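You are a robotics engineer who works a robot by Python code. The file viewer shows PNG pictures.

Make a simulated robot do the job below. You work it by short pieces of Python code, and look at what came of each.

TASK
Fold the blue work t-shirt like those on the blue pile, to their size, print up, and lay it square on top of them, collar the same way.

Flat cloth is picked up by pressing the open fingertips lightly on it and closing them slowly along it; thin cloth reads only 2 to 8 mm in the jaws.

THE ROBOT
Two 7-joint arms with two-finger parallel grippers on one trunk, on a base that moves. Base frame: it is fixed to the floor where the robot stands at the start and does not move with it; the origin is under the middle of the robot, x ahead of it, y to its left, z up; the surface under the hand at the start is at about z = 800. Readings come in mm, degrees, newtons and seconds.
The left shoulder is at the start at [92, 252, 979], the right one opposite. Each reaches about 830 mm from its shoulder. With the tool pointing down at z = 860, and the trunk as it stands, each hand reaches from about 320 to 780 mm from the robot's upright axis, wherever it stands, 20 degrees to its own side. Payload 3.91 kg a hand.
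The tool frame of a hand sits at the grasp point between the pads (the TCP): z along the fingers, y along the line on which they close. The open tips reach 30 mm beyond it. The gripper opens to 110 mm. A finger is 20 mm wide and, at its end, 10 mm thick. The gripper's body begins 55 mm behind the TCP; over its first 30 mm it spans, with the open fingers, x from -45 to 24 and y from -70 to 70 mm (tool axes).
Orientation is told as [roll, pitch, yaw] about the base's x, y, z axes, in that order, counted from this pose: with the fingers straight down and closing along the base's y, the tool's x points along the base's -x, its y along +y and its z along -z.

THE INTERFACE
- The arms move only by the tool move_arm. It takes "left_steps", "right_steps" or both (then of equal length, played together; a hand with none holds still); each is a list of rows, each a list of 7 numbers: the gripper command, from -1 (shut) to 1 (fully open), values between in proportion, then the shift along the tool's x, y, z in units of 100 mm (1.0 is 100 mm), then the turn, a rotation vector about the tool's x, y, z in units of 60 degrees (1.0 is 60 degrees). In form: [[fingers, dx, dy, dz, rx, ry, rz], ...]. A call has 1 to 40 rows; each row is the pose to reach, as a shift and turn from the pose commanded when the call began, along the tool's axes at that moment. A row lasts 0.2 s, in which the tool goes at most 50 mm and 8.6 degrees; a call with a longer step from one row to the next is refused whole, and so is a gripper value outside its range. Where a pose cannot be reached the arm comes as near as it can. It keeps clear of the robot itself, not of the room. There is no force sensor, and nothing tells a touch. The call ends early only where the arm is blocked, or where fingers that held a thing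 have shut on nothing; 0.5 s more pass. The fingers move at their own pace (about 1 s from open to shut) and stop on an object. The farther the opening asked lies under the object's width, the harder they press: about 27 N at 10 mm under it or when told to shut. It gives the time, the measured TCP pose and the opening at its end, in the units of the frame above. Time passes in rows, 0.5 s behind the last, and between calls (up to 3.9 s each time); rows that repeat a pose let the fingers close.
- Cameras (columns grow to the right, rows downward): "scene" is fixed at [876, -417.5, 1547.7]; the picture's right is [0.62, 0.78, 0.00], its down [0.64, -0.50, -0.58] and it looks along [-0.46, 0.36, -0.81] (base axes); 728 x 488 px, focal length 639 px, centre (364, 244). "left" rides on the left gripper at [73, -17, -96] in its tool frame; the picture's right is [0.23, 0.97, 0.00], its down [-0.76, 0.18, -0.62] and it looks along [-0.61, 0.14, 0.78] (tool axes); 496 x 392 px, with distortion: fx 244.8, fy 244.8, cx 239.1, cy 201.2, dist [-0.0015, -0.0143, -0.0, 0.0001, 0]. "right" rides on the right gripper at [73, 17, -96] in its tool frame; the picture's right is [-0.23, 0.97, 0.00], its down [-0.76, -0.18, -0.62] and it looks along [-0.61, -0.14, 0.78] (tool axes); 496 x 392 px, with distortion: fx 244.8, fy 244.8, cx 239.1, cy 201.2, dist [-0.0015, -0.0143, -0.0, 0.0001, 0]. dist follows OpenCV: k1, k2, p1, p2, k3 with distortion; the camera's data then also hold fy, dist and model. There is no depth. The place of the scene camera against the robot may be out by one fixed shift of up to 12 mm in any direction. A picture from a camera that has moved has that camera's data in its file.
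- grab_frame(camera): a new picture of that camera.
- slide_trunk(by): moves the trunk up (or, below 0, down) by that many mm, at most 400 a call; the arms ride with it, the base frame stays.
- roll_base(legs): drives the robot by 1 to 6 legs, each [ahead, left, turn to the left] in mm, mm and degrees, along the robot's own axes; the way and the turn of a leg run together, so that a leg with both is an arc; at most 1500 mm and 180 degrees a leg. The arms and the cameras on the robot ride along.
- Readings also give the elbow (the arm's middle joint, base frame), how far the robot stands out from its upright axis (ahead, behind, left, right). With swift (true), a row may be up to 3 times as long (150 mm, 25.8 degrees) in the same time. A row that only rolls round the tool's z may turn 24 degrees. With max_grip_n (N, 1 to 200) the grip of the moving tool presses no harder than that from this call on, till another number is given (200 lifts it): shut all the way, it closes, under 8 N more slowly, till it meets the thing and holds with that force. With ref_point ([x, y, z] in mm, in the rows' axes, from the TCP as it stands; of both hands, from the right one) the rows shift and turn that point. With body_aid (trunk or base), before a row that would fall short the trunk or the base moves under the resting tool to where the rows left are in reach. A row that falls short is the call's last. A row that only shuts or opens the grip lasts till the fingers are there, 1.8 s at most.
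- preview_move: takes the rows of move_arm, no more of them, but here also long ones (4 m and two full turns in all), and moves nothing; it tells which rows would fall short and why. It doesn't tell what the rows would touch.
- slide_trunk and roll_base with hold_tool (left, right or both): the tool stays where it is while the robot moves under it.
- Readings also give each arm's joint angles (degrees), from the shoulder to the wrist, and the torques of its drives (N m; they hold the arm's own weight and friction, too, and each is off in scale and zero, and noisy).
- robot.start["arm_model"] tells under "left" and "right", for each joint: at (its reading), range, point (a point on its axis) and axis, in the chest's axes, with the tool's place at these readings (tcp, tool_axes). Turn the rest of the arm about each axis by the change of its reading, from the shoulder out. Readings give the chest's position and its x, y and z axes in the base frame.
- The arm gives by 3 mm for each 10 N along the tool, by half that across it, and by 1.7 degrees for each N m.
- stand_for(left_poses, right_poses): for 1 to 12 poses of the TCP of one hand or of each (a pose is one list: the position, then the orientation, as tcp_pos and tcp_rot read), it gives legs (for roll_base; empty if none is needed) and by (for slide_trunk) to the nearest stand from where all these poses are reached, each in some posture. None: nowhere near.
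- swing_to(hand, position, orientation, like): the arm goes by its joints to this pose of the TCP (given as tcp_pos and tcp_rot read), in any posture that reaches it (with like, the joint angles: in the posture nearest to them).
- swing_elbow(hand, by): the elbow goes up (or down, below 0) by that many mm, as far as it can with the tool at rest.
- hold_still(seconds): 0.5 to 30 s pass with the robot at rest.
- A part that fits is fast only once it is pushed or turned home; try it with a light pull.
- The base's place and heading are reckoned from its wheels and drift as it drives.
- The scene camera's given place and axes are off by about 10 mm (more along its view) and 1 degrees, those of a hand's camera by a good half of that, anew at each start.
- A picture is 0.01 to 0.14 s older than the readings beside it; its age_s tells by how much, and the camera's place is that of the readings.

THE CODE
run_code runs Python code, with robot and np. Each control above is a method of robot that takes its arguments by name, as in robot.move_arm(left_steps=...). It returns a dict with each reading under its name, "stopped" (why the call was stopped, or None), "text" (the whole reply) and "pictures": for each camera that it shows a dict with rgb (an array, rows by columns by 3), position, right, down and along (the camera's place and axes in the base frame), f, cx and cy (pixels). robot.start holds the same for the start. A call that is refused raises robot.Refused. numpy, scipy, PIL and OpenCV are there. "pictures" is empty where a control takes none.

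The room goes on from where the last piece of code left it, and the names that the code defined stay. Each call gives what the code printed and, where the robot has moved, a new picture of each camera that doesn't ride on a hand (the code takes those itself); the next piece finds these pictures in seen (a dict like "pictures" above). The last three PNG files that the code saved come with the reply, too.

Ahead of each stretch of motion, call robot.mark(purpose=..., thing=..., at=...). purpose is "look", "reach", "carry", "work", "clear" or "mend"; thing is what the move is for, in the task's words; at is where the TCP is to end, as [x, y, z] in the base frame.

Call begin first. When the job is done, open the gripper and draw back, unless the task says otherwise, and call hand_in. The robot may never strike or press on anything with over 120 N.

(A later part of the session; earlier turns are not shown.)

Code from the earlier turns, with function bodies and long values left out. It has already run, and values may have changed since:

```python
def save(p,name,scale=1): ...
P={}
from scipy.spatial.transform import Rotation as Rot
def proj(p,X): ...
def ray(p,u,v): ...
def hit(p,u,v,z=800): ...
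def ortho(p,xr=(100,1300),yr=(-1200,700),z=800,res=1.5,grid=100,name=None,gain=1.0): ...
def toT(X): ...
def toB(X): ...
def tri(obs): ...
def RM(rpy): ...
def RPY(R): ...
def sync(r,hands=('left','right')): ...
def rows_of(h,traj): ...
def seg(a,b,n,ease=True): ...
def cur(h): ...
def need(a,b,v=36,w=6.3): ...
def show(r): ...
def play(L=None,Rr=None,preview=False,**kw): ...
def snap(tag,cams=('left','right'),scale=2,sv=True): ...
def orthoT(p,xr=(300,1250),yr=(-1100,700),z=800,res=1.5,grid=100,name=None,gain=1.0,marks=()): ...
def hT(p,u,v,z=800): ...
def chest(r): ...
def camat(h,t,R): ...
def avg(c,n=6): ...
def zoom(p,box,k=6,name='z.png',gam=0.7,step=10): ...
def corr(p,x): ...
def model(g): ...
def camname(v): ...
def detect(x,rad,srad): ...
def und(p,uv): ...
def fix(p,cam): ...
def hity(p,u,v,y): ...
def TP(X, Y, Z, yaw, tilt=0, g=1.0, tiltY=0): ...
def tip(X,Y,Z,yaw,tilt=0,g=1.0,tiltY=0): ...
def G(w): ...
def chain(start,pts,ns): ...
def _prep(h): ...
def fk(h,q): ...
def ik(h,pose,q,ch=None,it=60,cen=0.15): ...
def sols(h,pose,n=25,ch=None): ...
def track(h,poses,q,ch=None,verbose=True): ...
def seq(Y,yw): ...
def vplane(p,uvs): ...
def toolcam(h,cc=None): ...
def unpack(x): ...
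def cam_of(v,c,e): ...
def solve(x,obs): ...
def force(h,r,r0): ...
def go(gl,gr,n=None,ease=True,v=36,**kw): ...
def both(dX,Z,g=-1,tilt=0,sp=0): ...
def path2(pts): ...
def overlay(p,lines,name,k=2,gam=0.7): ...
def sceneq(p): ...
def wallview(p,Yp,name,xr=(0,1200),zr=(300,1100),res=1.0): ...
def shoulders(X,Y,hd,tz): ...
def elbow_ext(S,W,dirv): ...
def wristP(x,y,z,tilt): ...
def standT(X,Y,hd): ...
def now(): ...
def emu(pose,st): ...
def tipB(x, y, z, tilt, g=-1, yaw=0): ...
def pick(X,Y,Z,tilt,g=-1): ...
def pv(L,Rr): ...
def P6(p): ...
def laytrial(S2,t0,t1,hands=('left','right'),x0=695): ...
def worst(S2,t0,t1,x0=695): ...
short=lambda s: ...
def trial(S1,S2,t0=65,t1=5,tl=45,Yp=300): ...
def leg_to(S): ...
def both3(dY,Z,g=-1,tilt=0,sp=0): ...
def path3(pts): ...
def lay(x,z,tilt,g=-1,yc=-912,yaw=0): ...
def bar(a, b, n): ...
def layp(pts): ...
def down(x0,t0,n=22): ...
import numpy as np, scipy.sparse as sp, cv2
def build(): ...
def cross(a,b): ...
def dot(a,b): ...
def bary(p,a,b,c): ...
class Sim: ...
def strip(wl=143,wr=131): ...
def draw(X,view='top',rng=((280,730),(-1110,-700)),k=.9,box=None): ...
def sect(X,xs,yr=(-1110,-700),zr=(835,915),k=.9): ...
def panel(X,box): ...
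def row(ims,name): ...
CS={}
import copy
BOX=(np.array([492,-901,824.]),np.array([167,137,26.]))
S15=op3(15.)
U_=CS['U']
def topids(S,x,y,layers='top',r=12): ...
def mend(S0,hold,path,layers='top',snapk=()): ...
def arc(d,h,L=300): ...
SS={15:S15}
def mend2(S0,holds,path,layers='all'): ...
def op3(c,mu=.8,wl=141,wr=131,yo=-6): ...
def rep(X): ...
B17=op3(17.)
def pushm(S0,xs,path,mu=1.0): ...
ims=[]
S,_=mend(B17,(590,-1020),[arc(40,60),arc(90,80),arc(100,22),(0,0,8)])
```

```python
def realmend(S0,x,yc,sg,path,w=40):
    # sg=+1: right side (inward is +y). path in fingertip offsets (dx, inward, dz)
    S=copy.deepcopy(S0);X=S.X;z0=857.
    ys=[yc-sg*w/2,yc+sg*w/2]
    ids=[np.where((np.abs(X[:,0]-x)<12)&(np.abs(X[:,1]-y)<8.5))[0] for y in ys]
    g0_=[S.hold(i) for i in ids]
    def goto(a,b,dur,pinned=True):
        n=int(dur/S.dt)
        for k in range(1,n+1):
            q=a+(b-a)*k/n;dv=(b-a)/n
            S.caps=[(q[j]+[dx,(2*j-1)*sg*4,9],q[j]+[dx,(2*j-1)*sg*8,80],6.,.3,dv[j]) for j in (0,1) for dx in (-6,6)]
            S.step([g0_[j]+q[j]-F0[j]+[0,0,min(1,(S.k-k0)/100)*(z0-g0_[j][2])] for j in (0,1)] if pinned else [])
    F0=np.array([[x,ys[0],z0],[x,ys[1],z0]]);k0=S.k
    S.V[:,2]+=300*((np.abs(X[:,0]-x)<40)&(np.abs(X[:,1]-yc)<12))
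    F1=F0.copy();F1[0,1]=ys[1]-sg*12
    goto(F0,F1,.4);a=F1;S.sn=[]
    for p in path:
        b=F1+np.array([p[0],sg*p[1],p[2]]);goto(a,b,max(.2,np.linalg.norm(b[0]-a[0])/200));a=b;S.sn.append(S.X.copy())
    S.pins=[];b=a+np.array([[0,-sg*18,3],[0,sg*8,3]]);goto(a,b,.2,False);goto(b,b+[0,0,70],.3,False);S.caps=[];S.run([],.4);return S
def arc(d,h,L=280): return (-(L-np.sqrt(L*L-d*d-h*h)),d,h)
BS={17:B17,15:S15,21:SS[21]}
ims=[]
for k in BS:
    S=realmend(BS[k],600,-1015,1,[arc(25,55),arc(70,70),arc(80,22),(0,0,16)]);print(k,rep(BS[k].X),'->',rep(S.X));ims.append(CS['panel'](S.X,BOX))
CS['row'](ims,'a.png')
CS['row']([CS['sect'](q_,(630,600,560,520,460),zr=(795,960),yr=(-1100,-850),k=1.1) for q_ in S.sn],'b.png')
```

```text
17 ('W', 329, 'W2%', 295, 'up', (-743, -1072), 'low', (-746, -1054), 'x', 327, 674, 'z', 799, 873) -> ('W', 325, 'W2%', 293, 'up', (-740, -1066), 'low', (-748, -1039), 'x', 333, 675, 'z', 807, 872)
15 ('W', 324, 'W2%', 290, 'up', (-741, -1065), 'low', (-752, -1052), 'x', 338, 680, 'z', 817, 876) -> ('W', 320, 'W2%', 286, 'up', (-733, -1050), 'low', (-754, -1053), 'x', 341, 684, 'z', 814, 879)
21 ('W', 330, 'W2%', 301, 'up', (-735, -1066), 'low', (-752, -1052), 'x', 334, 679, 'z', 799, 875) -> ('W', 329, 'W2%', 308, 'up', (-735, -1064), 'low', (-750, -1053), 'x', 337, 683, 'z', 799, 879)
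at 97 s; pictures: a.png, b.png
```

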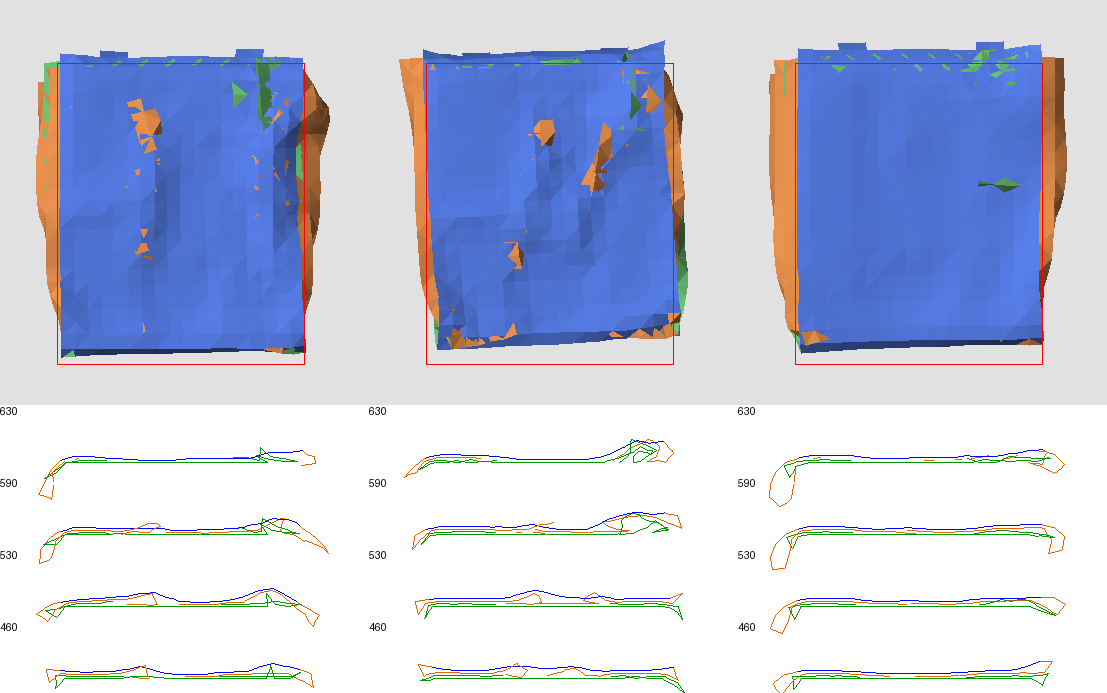

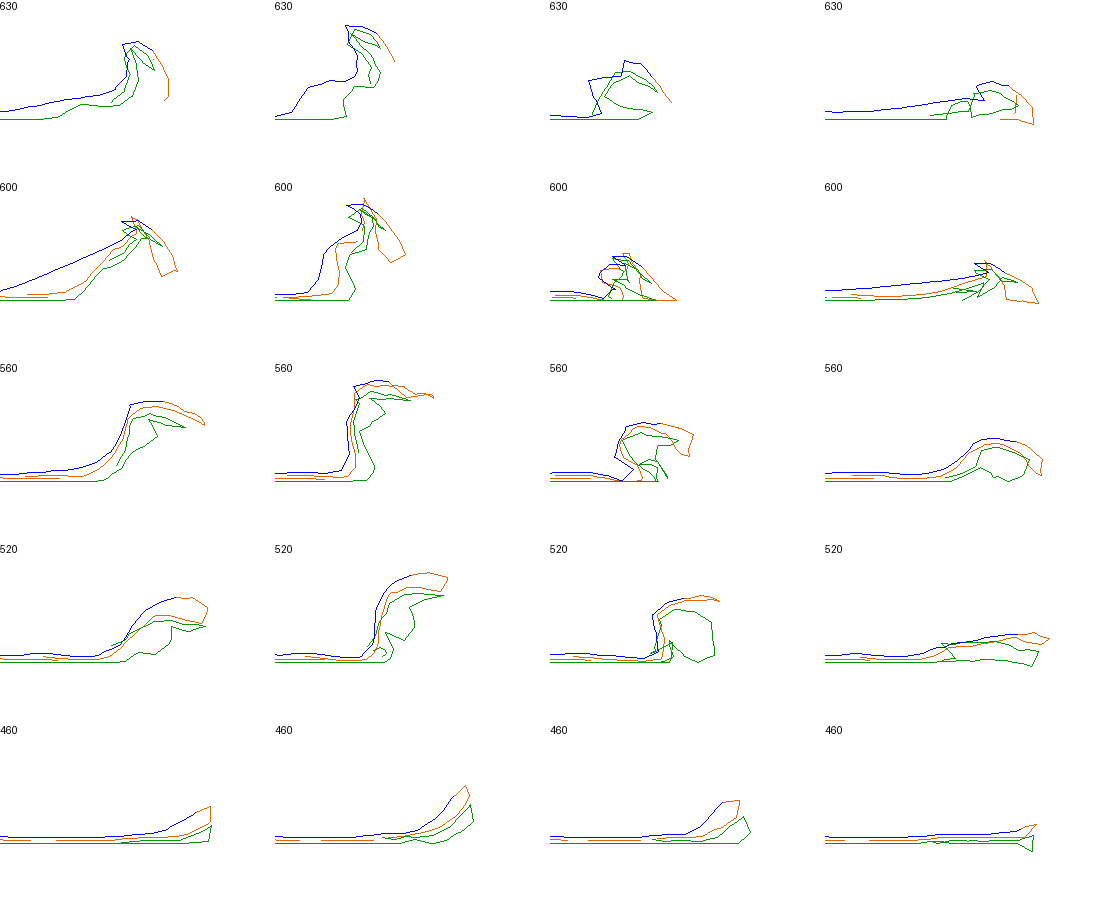

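```python
gr=tipB(505,-1088,925,25,1.0,0)
print(toT(gr[0]),toT(camat('right',gr[0],gr[1])['position']),toT(gr[0]-190*gr[1][:,2]))
Rr=seg(cur('right'),gr,7);tx=pv(None,Rr);print(tx)
if 'every row' in tx:
    robot.mark(purpose="look",thing="right edge of the folded t-shirt on the blue pile",at=list(gr[0]))
    r=play(None,Rr)
    P['right27']=avg('right',8);zoom(P['right27'],(0,0,496,270),2,'a.png',gam=0.55,step=50);zoom(P['right27'],(90,40,330,200),5,'b.png',gam=0.5)
```

```text
[ 868.34889366 -819.81376612  952.18923361] [ 844.64869131 -908.263388   1031.86121612] [ 794.05689431 -850.2831356  1124.38771315]
every row is in reach
t 98.6 stopped None
left T [ 746.  -567.1 1130.2] B [475.0, -807.7, 1130.2] [-2.2, -0.1, 90.5] w 109.6 elbT [ 689. -271. 1264.] q [136.5, -0.2, -89.4, 66.1, -73.3, 99.4, 18.4]
right T [ 868.2 -819.5  952.5] B [492.3, -1087.7, 952.5] [-24.8, -0.2, 90.3] w 110.0 elbT [ 487. -855. 1112.] q [107.9, 30.8, -77.1, 56.2, 86.8, -69.8, -107.4]
base [104.5, -440.1, -40.2] out [770.0, 290.0, 310.0, 470.0] chest [141.3, -467.9, 1155.5] trunk [-409.0, 105.0]
at 99 s; pictures: scene, a.png, b.png
```

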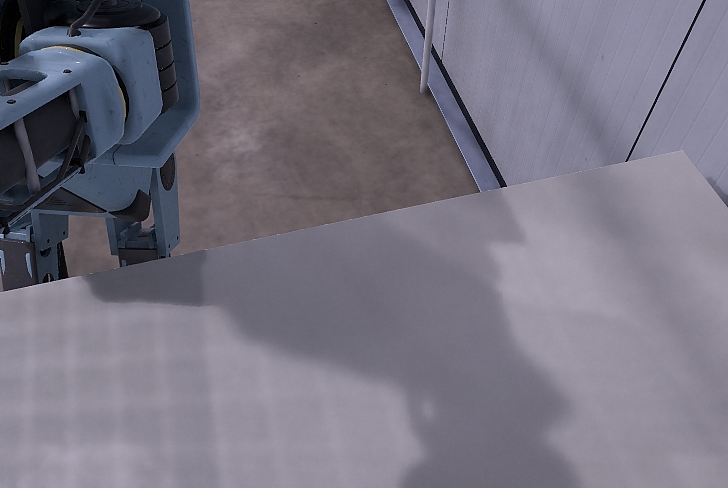

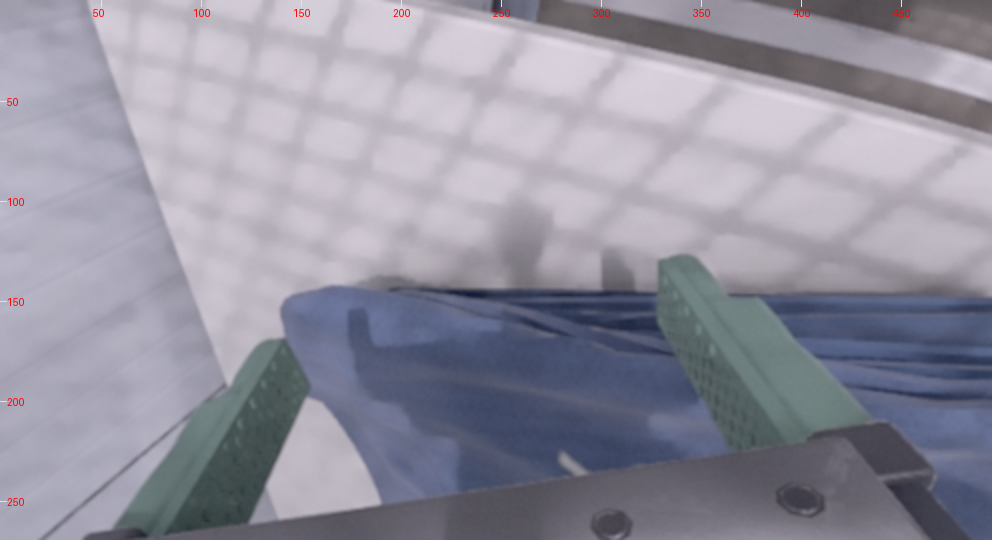

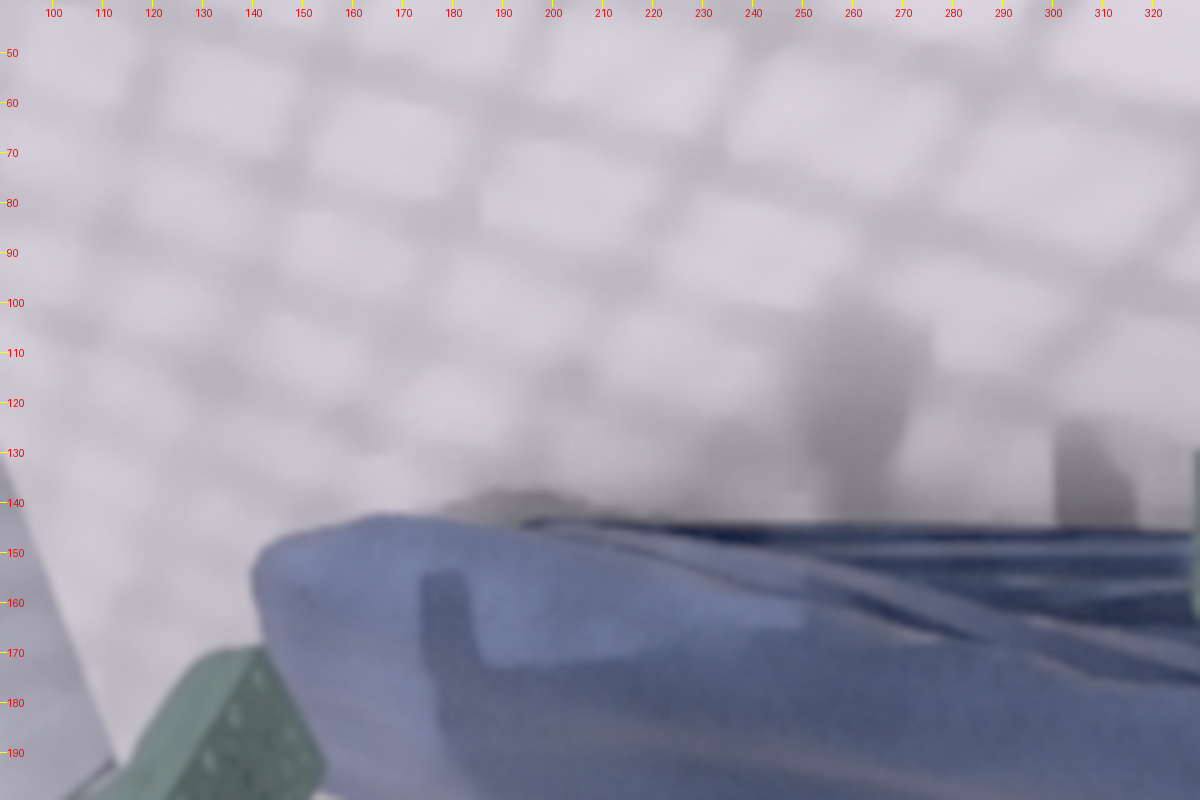

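```python
q7=fix(P['right27'],'right');q6=fix(P['right26'],'right')
for n,a,b in (('corner',(140.5,151),(100.5,46)),('facet',(165,142.3),(127,32)),('Y',(280,226),(226,88))):
    X,er=tri([(q7,a),(q6,b)]);print(n,X.round(0),np.round(er,1))
# edge points: intersect rays with the plan outline seen from straight above
ex=[331,387,442,497,558,611,650];ey=[-1035,-1037,-1044,-1055,-1063,-1073,-1067]
def onedge(uv):
    d=ray(q7,*uv);t=np.linspace(50,450,800);Xs=q7['position']+t[:,None]*d;i=np.abs(Xs[:,1]-np.interp(Xs[:,0],ex,ey)).argmin();return Xs[i].round(0).tolist()
print('upper',[onedge(uv) for uv in ((190,144.5),(215,150),(245,158),(278,167),(310,176),(440,197),(490,199))])
print('lower',[onedge(uv) for uv in ((215,146),(245,150),(275,158),(310,170),(440,190),(490,189))])
print('pile foot',[hit(q7,*uv,800).round(0).tolist() for uv in ((200,143.5),(300,145),(480,148))])
zoom(P['right27'],(300,110,496,230),6,'a.png',gam=0.5)
```

```text
corner [  645. -1066.   877.] [0.3 0.3]
facet [  608. -1074.   874.] [1.2 1.2]
Y [ 504. -987.  878.] [0.2 0.2]
upper [[586.0, -1068.0, 867.0], [559.0, -1063.0, 867.0], [527.0, -1059.0, 873.0], [497.0, -1055.0, 878.0], [472.0, -1050.0, 880.0], [391.0, -1038.0, 877.0], [365.0, -1036.0, 873.0]]
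lower [[563.0, -1064.0, 861.0], [533.0, -1060.0, 860.0], [503.0, -1056.0, 866.0], [473.0, -1050.0, 873.0], [390.0, -1037.0, 869.0], [363.0, -1036.0, 863.0]]
pile foot [[630.0, -1034.0, 800.0], [501.0, -1032.0, 800.0], [355.0, -1030.0, 800.0]]
at 99 s; pictures: a.png
```

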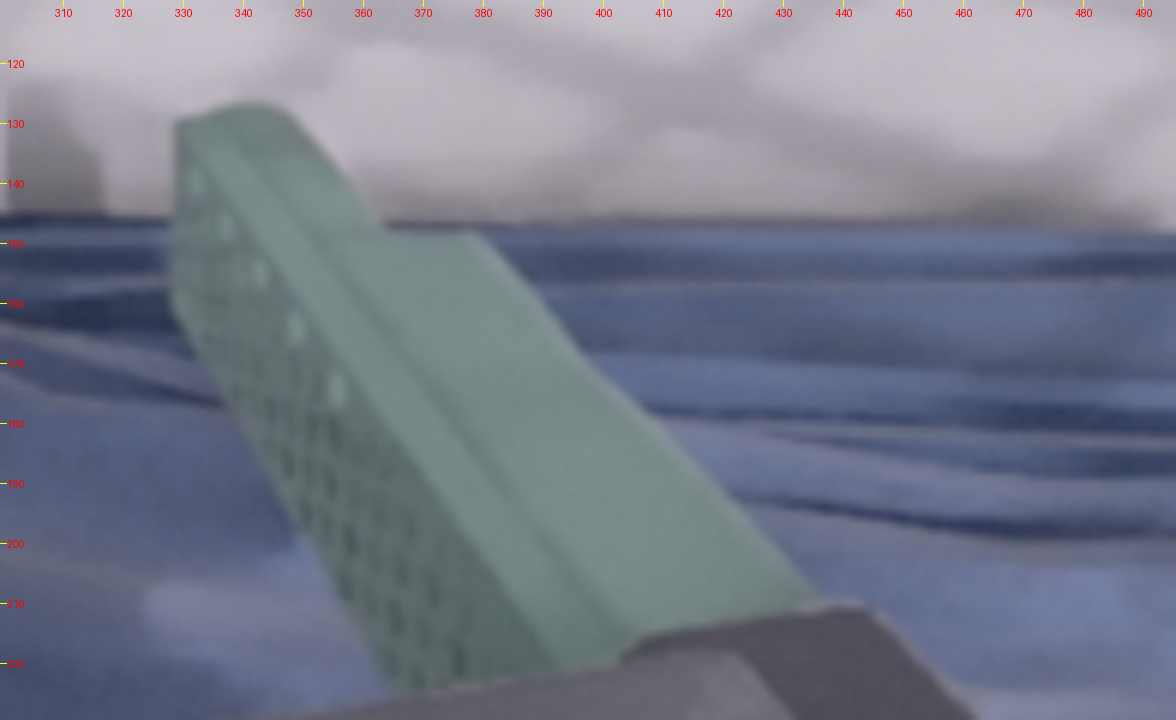

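```python
def matched(c,mu=.8,mut=.6):
    u,v=U_.T;X=np.zeros((len(u),3))
    for i in range(len(u)):
        sg=1 if u[i]>=0 else -1;up=v[i]>=330
        w0=143 if sg>0 else 121
        sl=((0.085 if sg>0 else 0.135) if up else -(0.04 if sg>0 else 0.105))
        n=np.array([1,-sl])/np.hypot(1,sl);p=np.array([abs(u[i]),v[i]-330]);a=(p-[w0,0])@n
        r=(6.5 if sg>0 else 4.6) if up else 4.5;top=0;a0=-np.pi*r/2+2
        if a<=a0: b,z=a,0
        elif a<=a0+np.pi*r: th=(a-a0)/r;b,z=a0+r*np.sin(th),-r+r*np.cos(th)
        else: b,z=a0-(a-a0-np.pi*r),-2*r
        p=p+n*(b-a);R=15.;s_=p[1];rr=R+z
        if s_>=np.pi*R/2: xx,zz=s_-np.pi*R/2,rr
        elif s_<=-np.pi*R/2: xx,zz=-s_-np.pi*R/2,-rr
        else: xx,zz=-rr*np.cos(s_/R),rr*np.sin(s_/R)
        X[i]=[339+xx,-916+sg*p[0],867+zz]
    S=CS['Sim'](X,c=c,mu=mu,mut=mut,th=2.6,box=BOX);S.run([],.8);return S
BOX=(np.array([492,-898,824.]),np.array([167,136,26.]))
M={k:matched(float(k)) for k in (16,20,25)}
for k in M: print(k,rep(M[k].X))
CS['row']([CS['panel'](M[k].X,BOX) for k in M],'a.png')
ims=[]
S=pushm(M[20],(520,610),[(-1095,848),(-1025,848),(-1045,850),(-1090,880)]);print('push',rep(S.X));ims.append(CS['panel'](S.X,BOX))
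S=pushm(M[20],(520,610),[(-1095,862),(-1060,862),(-1042,835),(-1050,835),(-1095,845)]);print('rub down',rep(S.X));ims.append(CS['panel'](S.X,BOX))
S=mend2(M[20],[(590,-1020)],[(0,15,15),(0,45,12),(0,45,-3)]);print('shift',rep(S.X));ims.append(CS['panel'](S.X,BOX))
CS['row'](ims,'b.png')
```

```text
16 ('W', 302, 'W2%', 281, 'up', (-762, -1065), 'low', (-764, -1049), 'x', 315, 671, 'z', 799, 872)
20 ('W', 305, 'W2%', 286, 'up', (-762, -1067), 'low', (-764, -1049), 'x', 315, 671, 'z', 799, 875)
25 ('W', 313, 'W2%', 289, 'up', (-763, -1077), 'low', (-764, -1052), 'x', 315, 672, 'z', 799, 875)
push ('W', 320, 'W2%', 289, 'up', (-773, -1085), 'low', (-765, -1056), 'x', 315, 670, 'z', 799, 872)
rub down ('W', 323, 'W2%', 288, 'up', (-772, -1088), 'low', (-765, -1058), 'x', 315, 670, 'z', 799, 872)
shift ('W', 316, 'W2%', 290, 'up', (-738, -1054), 'low', (-750, -1049), 'x', 313, 671, 'z', 826, 879)
at 99 s; pictures: a.png, b.png
```

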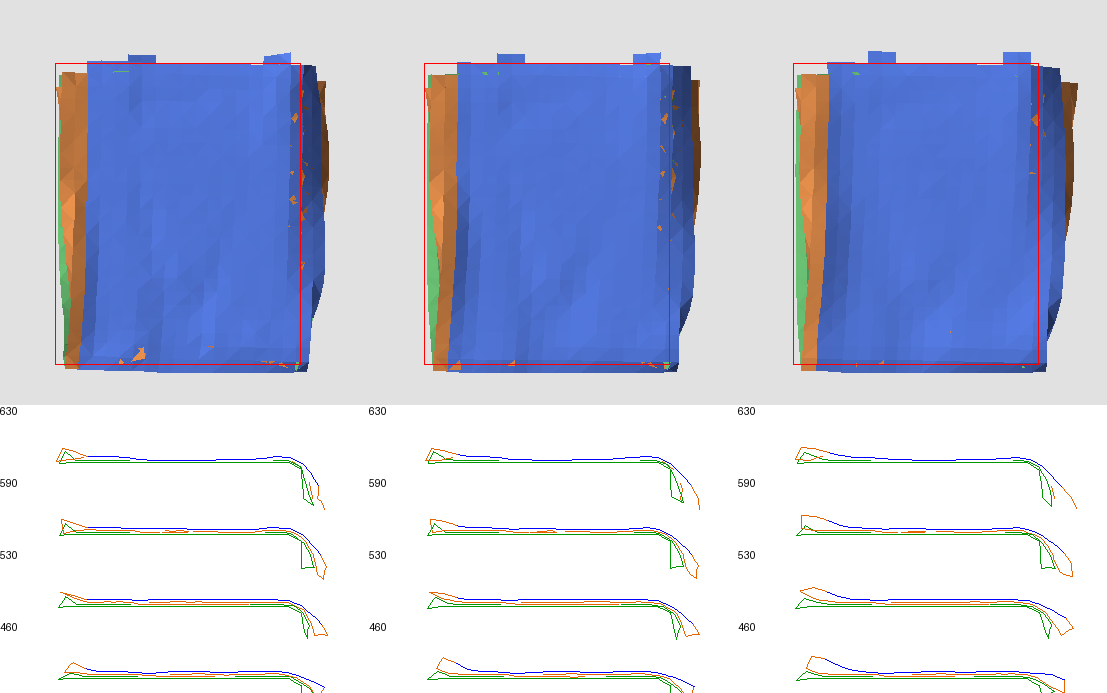

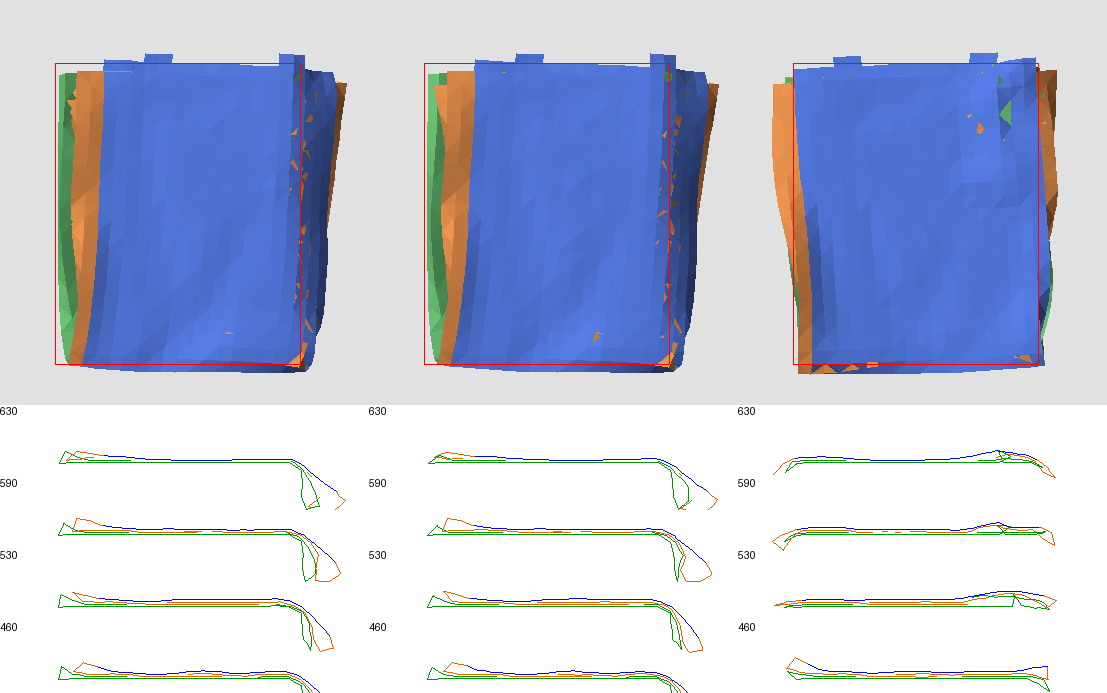

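```python
for v_ in (147,157,171,180,189,198):
    print(v_,[hity(q7,440,v_,y).tolist() for y in (-1032,-1038,-1043)])
S3=(283,-400,5);s3=standT(*S3)
up=tipB(500,-1060,990,8,G(100),0)
Rr=seg(cur('right'),up,4);print(pv(None,Rr))
T=chain(cur('right'),[up,emu(tipB(555,-1100,940,0,G(100)),s3),emu(tipB(555,-1100,850,0,G(100)),s3),emu(tipB(555,-1028,862,0,G(100)),s3),emu(tipB(490,-1000,1100,2,1),s3)],[3,8,2,2,5])
```

```text
147 [[382.0, -1032.0, 802.0], [384.0, -1038.0, 813.0], [386.0, -1043.0, 822.0]]
157 [[384.0, -1032.0, 819.0], [386.0, -1038.0, 829.0], [388.0, -1043.0, 837.0]]
171 [[386.0, -1032.0, 839.0], [388.0, -1038.0, 848.0], [390.0, -1043.0, 856.0]]
180 [[387.0, -1032.0, 850.0], [389.0, -1038.0, 859.0], [391.0, -1043.0, 866.0]]
189 [[388.0, -1032.0, 861.0], [390.0, -1038.0, 869.0], [392.0, -1043.0, 876.0]]
198 [[389.0, -1032.0, 871.0], [391.0, -1038.0, 879.0], [393.0, -1043.0, 885.0]]
every row is in reach
at 99 s; pictures: scene
```

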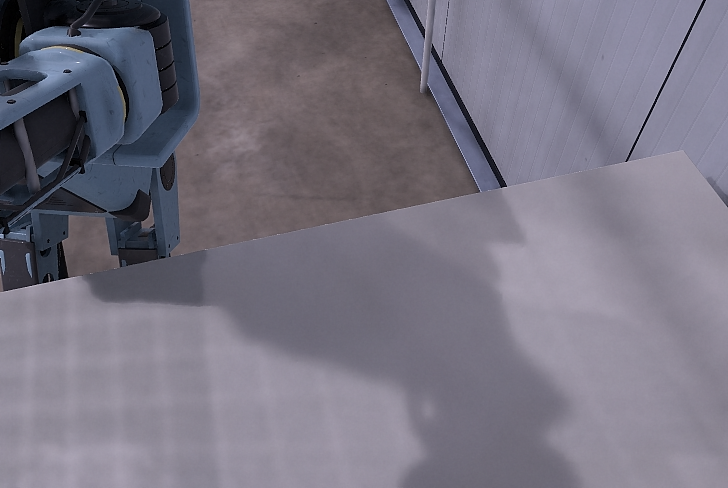

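```python
print(short(pv(None,T)))
SL,SR=shoulders(*S3,1155)
for pz in (tipB(555,-1100,940,0),tipB(555,-1100,850,0),tipB(555,-1028,862,0),tipB(490,-1000,1100,2)):
    W=toT(pz[0]-190*pz[1][:,2]);print(W.round(0),np.linalg.norm(W-SR).round(0),round(elbow_ext(SR,W,np.array([0,-1.,0]))))
print(leg_to(S3))
```

```text
every row is in reach
[ 931. -807. 1160.] 587.0 855
[ 931. -807. 1070.] 592.0 850
[ 904. -741. 1082.] 549.0 859
[ 826. -742. 1320.] 500.0 894
[22.994776656571783, -30.2941025455004, 22.900000000000002]
at 99 s; pictures: scene
```

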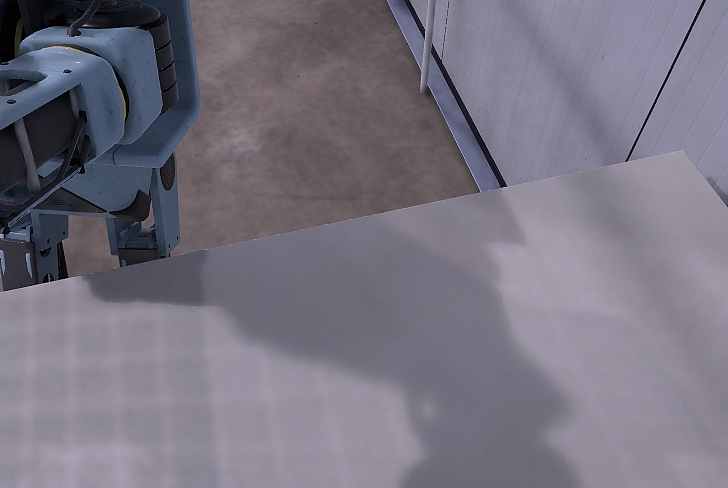

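```python
robot.mark(purpose="mend",thing="overhanging right shoulder of the folded t-shirt",at=list(tipB(555,-1100,850,0)[0]))
r=play(None,seg(cur('right'),up,4))
r=robot.roll_base(legs=[leg_to(S3)]);sync(r);show(r);print(toT([*r['robot x, y, heading'][:2],0]))
hov=tipB(555,-1098,935,0,G(100),0)
Rr=seg(cur('right'),hov,need(cur('right'),hov));tx=pv(None,Rr);print(tx)
if 'every row' in tx:
    r=play(None,Rr)
    P['right28']=avg('right',6);zoom(P['right28'],(0,0,496,270),2,'a.png',gam=0.55,step=50)
    ortho(fix(P['right28'],'right'),xr=(350,750),yr=(-1200,-850),z=874,res=0.5,grid=50,name='b.png',gain=1.6)
```

```text
t 100.1 stopped None
left T [ 745.9 -567.3 1130. ] B [474.9, -807.9, 1130.0] [-2.2, -0.1, 90.5] w 109.6 elbT [ 689. -271. 1264.] q [136.4, -0.2, -89.4, 66.1, -73.3, 99.4, 18.4]
right T [ 861.2 -792.3 1020. ] B [496.2, -1059.8, 1020.0] [-7.8, -0.1, 90.3] w 99.2 elbT [ 532. -799. 1165.] q [118.2, 18.6, -80.3, 41.9, 86.1, -91.3, -107.4]
base [104.5, -440.2, -40.2] out [750.0, 290.0, 310.0, 400.0] chest [141.3, -468.0, 1155.5] trunk [-409.0, 105.0]
t 101.8 stopped None
left T [ 806.1 -409.6 1129.9] B [590.4, -684.9, 1129.9] [-2.2, -0.1, 112.1] w 109.6 elbT [ 645. -155. 1264.] q [136.4, -0.2, -89.4, 66.2, -73.3, 99.4, 18.4]
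right T [ 996.  -576.4 1020.3] B [702.8, -911.2, 1020.3] [-7.8, -0.1, 111.9] w 99.2 elbT [ 693. -704. 1165.] q [118.2, 18.7, -80.3, 41.9, 86.1, -91.2, -107.4]
base [110.8, -476.3, -18.7] out [750.0, 290.0, 310.0, 400.0] chest [155.2, -491.2, 1155.6] trunk [-410.0, 105.0]
[ 283.24820558 -398.63364639    0.        ]
every row is in reach
t 103.7 stopped None
left T [ 806.5 -409.3 1130. ] B [590.9, -684.7, 1130.0] [-2.2, -0.1, 112.1] w 109.6 elbT [ 645. -155. 1264.] q [136.5, -0.2, -89.4, 66.1, -73.3, 99.5, 18.4]
right T [ 930.9 -805.6  965.1] B [555.6, -1098.6, 965.1] [0.1, -0.2, 89.9] w 99.2 elbT [ 627. -852. 1134.] q [111.8, 46.8, -80.0, 57.8, 84.0, -94.6, -98.1]
base [110.9, -476.4, -18.7] out [680.0, 290.0, 310.0, 550.0] chest [155.6, -491.2, 1155.4] trunk [-410.0, 105.0]
at 104 s; pictures: scene, a.png, b.png
```

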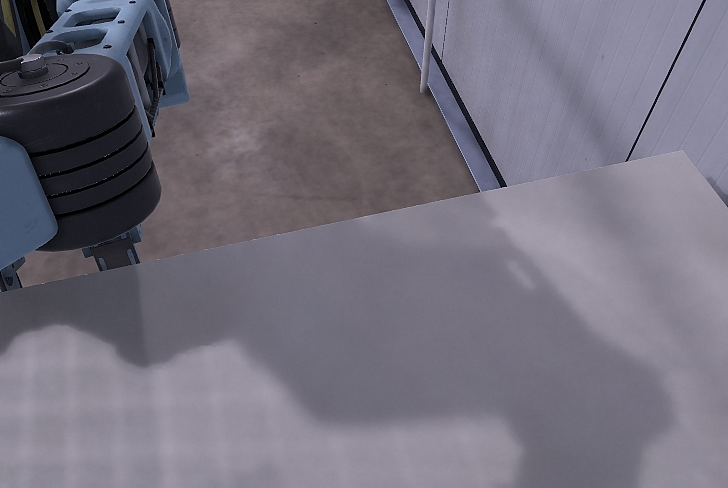

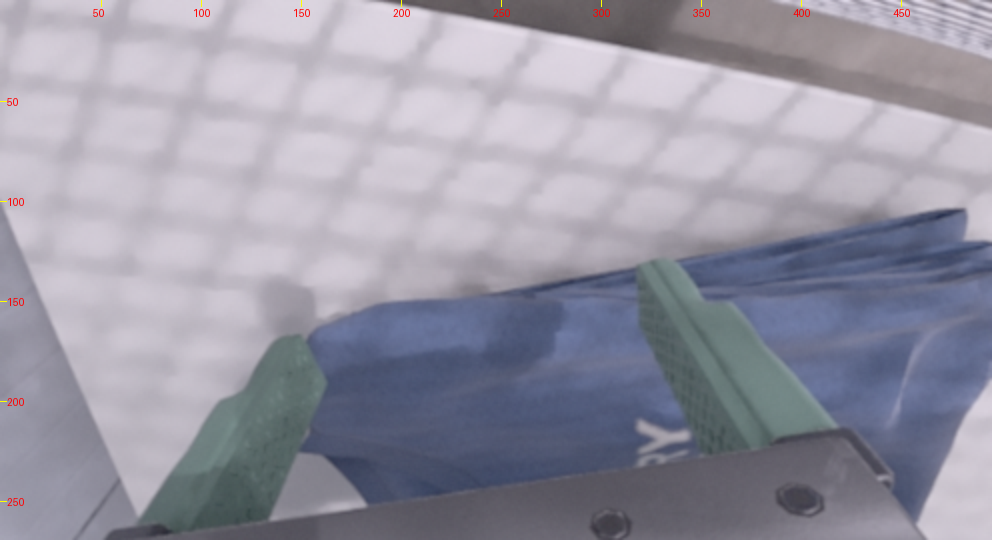

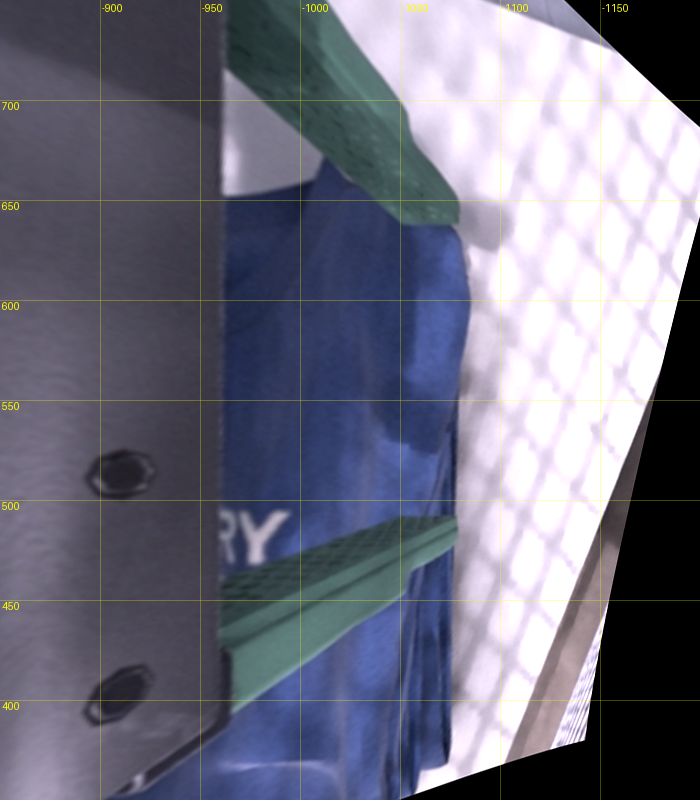

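```python
pp=lambda y,z,x=544:tipB(x,y,z,0,G(100),0)
Rr=[pp(-1103,915,549),pp(-1106,888,545),pp(-1106,864),pp(-1102,852),pp(-1090,851),pp(-1078,852),pp(-1067,855),pp(-1058,860),pp(-1049,862),pp(-1041,862),pp(-1036,862)]
tx=pv(None,Rr);print(tx)
if 'every row' in tx:
    robot.mark(purpose="mend",thing="overhanging right shoulder of the folded t-shirt",at=list(Rr[-1][0]))
    r=play(None,Rr)
    P['right29']=avg('right',6);P['left29']=avg('left',4);zoom(P['right29'],(0,0,496,300),2,'a.png',gam=0.55,step=50);zoom(P['left29'],(0,0,496,300),2,'b.png',gam=0.6,step=50)
```

```text
every row is in reach
t 106.3 stopped None
left T [ 806.4 -409.4 1129.9] B [590.7, -684.8, 1129.9] [-2.2, -0.1, 112.1] w 109.6 elbT [ 645. -155. 1264.] q [136.3, -0.2, -89.5, 66.2, -73.3, 99.4, 18.4]
right T [ 897.5 -752.4  893.1] B [544.9, -1036.7, 893.1] [-0.2, -0.1, 89.9] w 98.8 elbT [ 612. -867. 1106.] q [104.8, 50.1, -83.3, 74.0, 83.7, -86.2, -84.9]
base [110.9, -476.4, -18.7] out [650.0, 290.0, 310.0, 560.0] chest [155.1, -491.4, 1156.4] trunk [-410.0, 105.0]
at 107 s; pictures: scene, a.png, b.png
```

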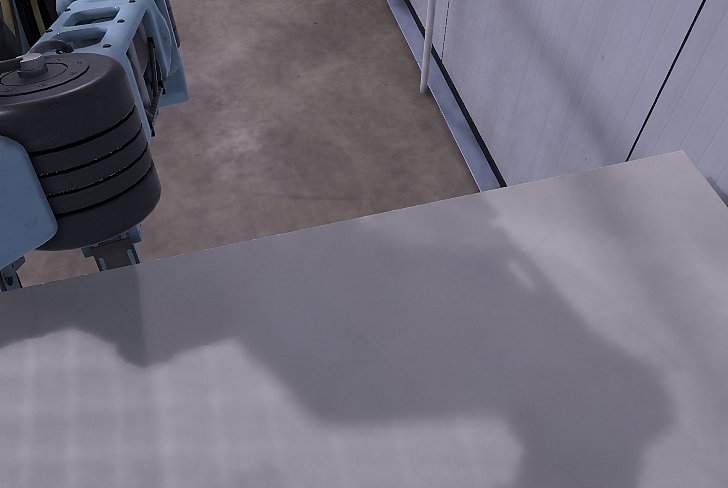

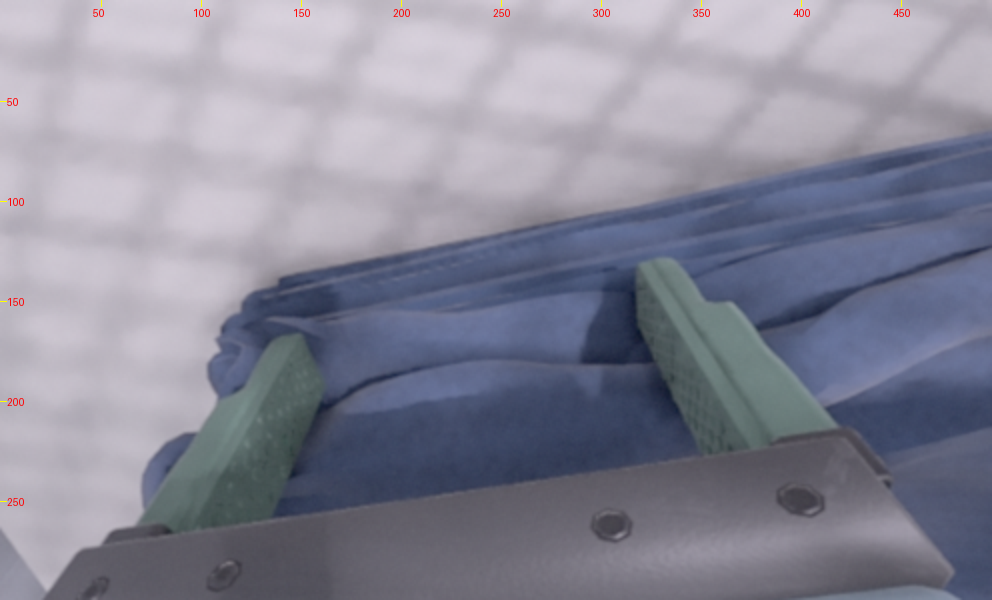

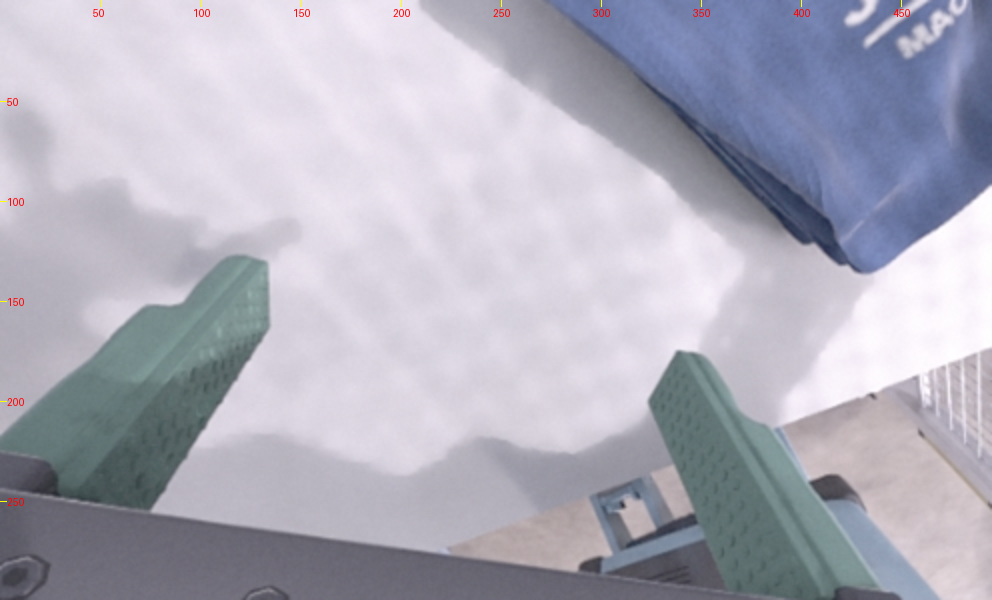

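```python
ql=fix(P['left29'],'left')
print('rule end',hit(ql,432,22,878).round(0),'left edge',[hit(ql,*uv,872).round(0)[:2].tolist() for uv in ((275,0),(320,39),(360,72),(420,120))])
insp=tipB(478,-1012,1100,6,1.0,0)
Rr=[pp(-1046,863),pp(-1062,866),pp(-1072,882),pp(-1074,915)];Rr+=seg(Rr[-1],insp,6)
tx=pv(None,Rr);print(tx)
if 'every row' in tx:
    robot.mark(purpose="clear",thing="blue work t-shirt on the blue pile",at=list(insp[0]))
    r=play(None,Rr)
    P['right30']=avg('right',6);P['left30']=avg('left',4);zoom(P['right30'],(60,0,460,260),3,'a.png',gam=0.55,step=50);zoom(P['left30'],(250,0,496,160),4,'b.png',gam=0.6,step=50)
    ortho(fix(P['right30'],'right'),xr=(250,800),yr=(-1120,-680),z=874,res=0.6,grid=50,name='c.png',gain=1.6)
```

```text
rule end [ 458. -851.  878.] left edge [[609.0, -763.0], [543.0, -767.0], [477.0, -771.0], [361.0, -782.0]]
every row is in reach
t 109.1 stopped None
left T [ 806.5 -409.3 1129.9] B [590.9, -684.7, 1129.9] [-2.2, -0.1, 112.1] w 109.6 elbT [ 645. -155. 1264.] q [136.5, -0.2, -89.4, 66.1, -73.3, 99.4, 18.4]
right T [ 823.2 -755.6 1129.7] B [474.9, -1011.4, 1129.7] [-6.1, 0.1, 89.8] w 109.6 elbT [ 567. -909. 1185.] q [124.6, 60.3, -72.1, 92.4, 94.0, -109.4, -75.1]
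base [110.9, -476.4, -18.7] out [600.0, 290.0, 310.0, 600.0] chest [155.6, -491.1, 1155.5] trunk [-410.0, 105.0]
at 109 s; pictures: scene, a.png, b.png, c.png
```

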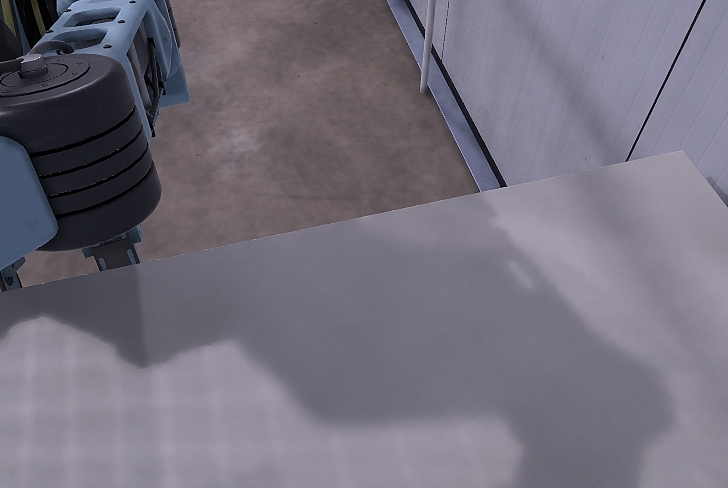

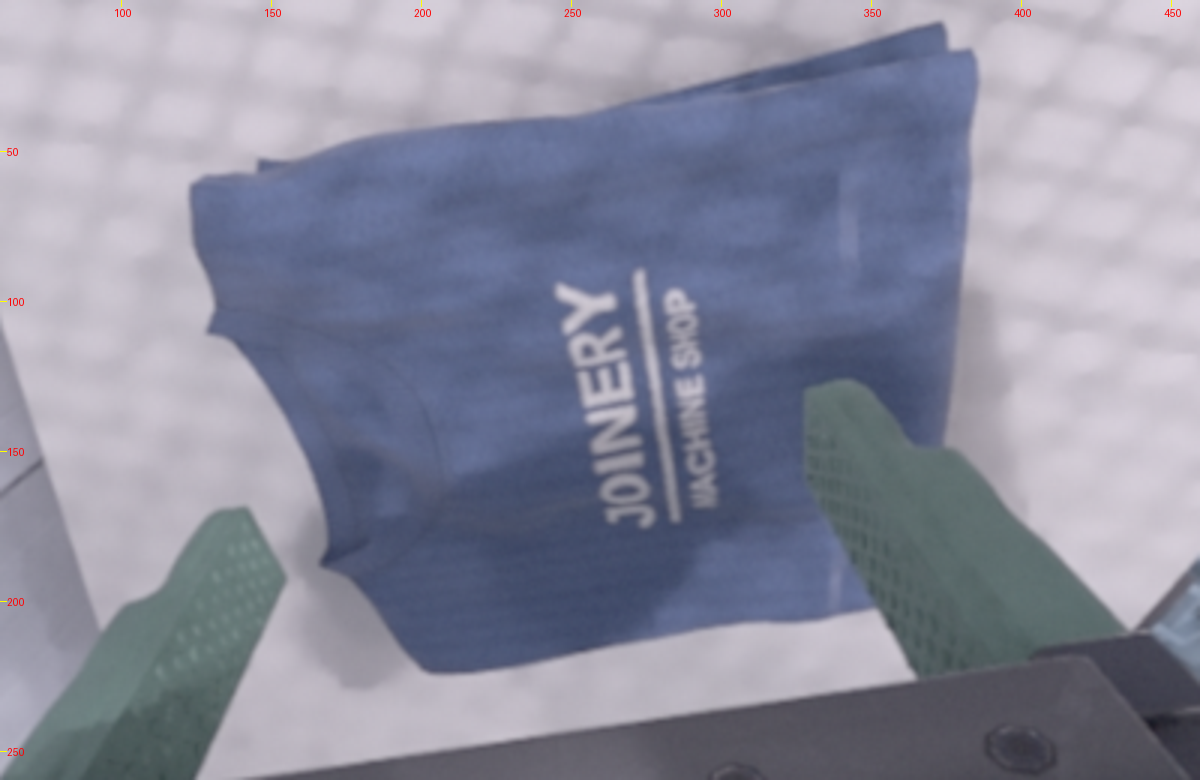

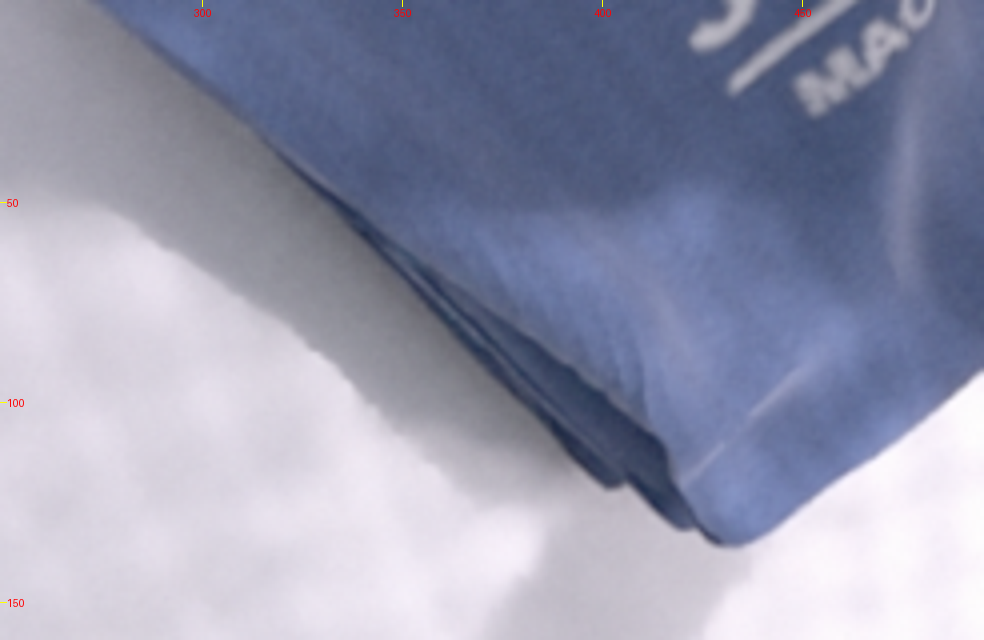

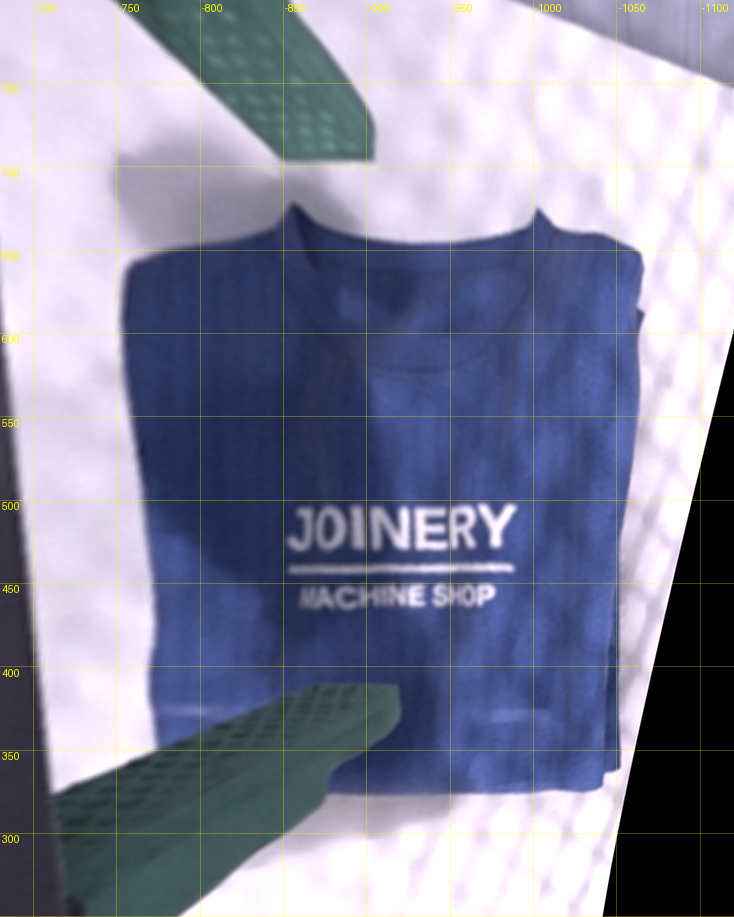

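```python
pl=lambda y,z,x=552:tipB(x,y,z,0,G(100),0)
hov=pl(-722,925)
L=seg(cur('left'),hov,need(cur('left'),hov))
tx=pv(L+[pl(-722,885),pl(-725,852),pl(-760,862),pl(-800,862)],None);print(tx)
if 'every row' in tx:
    robot.mark(purpose="mend",thing="overhanging left shoulder of the folded t-shirt",at=list(pl(-798,862)[0]))
    r=play(L,None)
    P['left31']=avg('left',5);ql=fix(P['left31'],'left')
    zoom(P['left31'],(0,0,496,300),2,'a.png',gam=0.6,step=50)
    ortho(ql,xr=(350,750),yr=(-900,-650),z=872,res=0.5,grid=50,name='b.png',gain=1.4)
```

```text
left hand would fall short: row 10 (row 10: the arm would meet the robot's body; short by 23.0 mm and 0.0 degrees; no clear posture reaches the last pose from here; it does with the base 100.0 mm ahead and 0.0 to the left; it does with the tool turned by [-11.0, -11.0, 0.0] degrees about the base axes; with body_aid the robot looks for a place from which the rows are in reach)
at 109 s; pictures: scene
```

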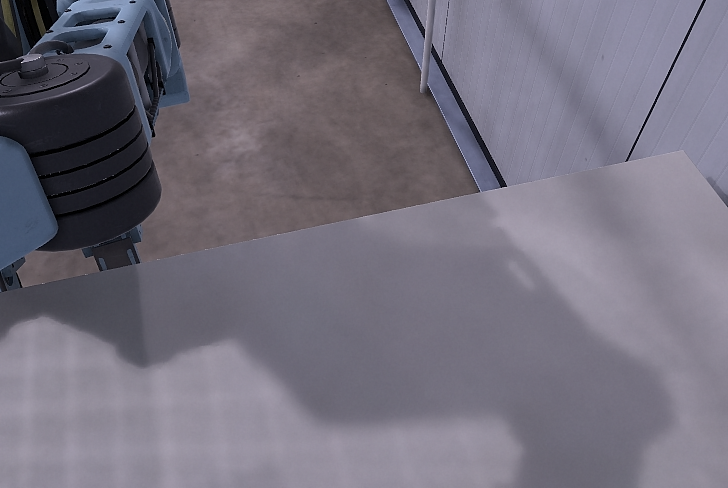

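```python
def pl(y,z,x=552,lean=14,g_=None):
    R=Rot.from_euler('x',-lean,degrees=True).as_matrix()@RM([0,0,90]);return (np.array([x,y,z])-30*R[:,2],R,G(100) if g_ is None else g_)
print(pl(0,0)[1][:,2].round(2))
hov=pl(-722,925)
L=seg(cur('left'),hov,need(cur('left'),hov))
tx=pv(L+[pl(-722,885),pl(-725,852),pl(-760,862),pl(-803,863)],None);print(tx)
if 'every row' in tx:
    robot.mark(purpose="mend",thing="overhanging left shoulder of the folded t-shirt",at=list(pl(-798,862)[0]))
    r=play(L,None)
    P['left31']=avg('left',5);ql=fix(P['left31'],'left')
    zoom(P['left31'],(0,0,496,300),2,'a.png',gam=0.6,step=50)
    ortho(ql,xr=(350,750),yr=(-900,-650),z=872,res=0.5,grid=50,name='b.png',gain=1.4)
```

```text
[ 0.   -0.24 -0.97]
every row is in reach
t 110.9 stopped None
left T [ 782.  -451.7  954.1] B [552.1, -714.6, 954.1] [0.2, 14.0, 90.1] w 99.6 elbT [ 666. -117. 1157.] q [118.0, 5.9, -94.1, 86.4, -89.7, 72.5, 9.5]
right T [ 823.5 -755.5 1130. ] B [475.2, -1011.5, 1130.0] [-6.1, 0.1, 89.8] w 109.6 elbT [ 567. -909. 1185.] q [124.6, 60.2, -72.1, 92.2, 94.0, -109.4, -75.2]
base [110.9, -476.4, -18.7] out [580.0, 290.0, 320.0, 600.0] chest [155.6, -491.1, 1155.6] trunk [-410.0, 105.0]
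at 111 s; pictures: scene, a.png, b.png
```

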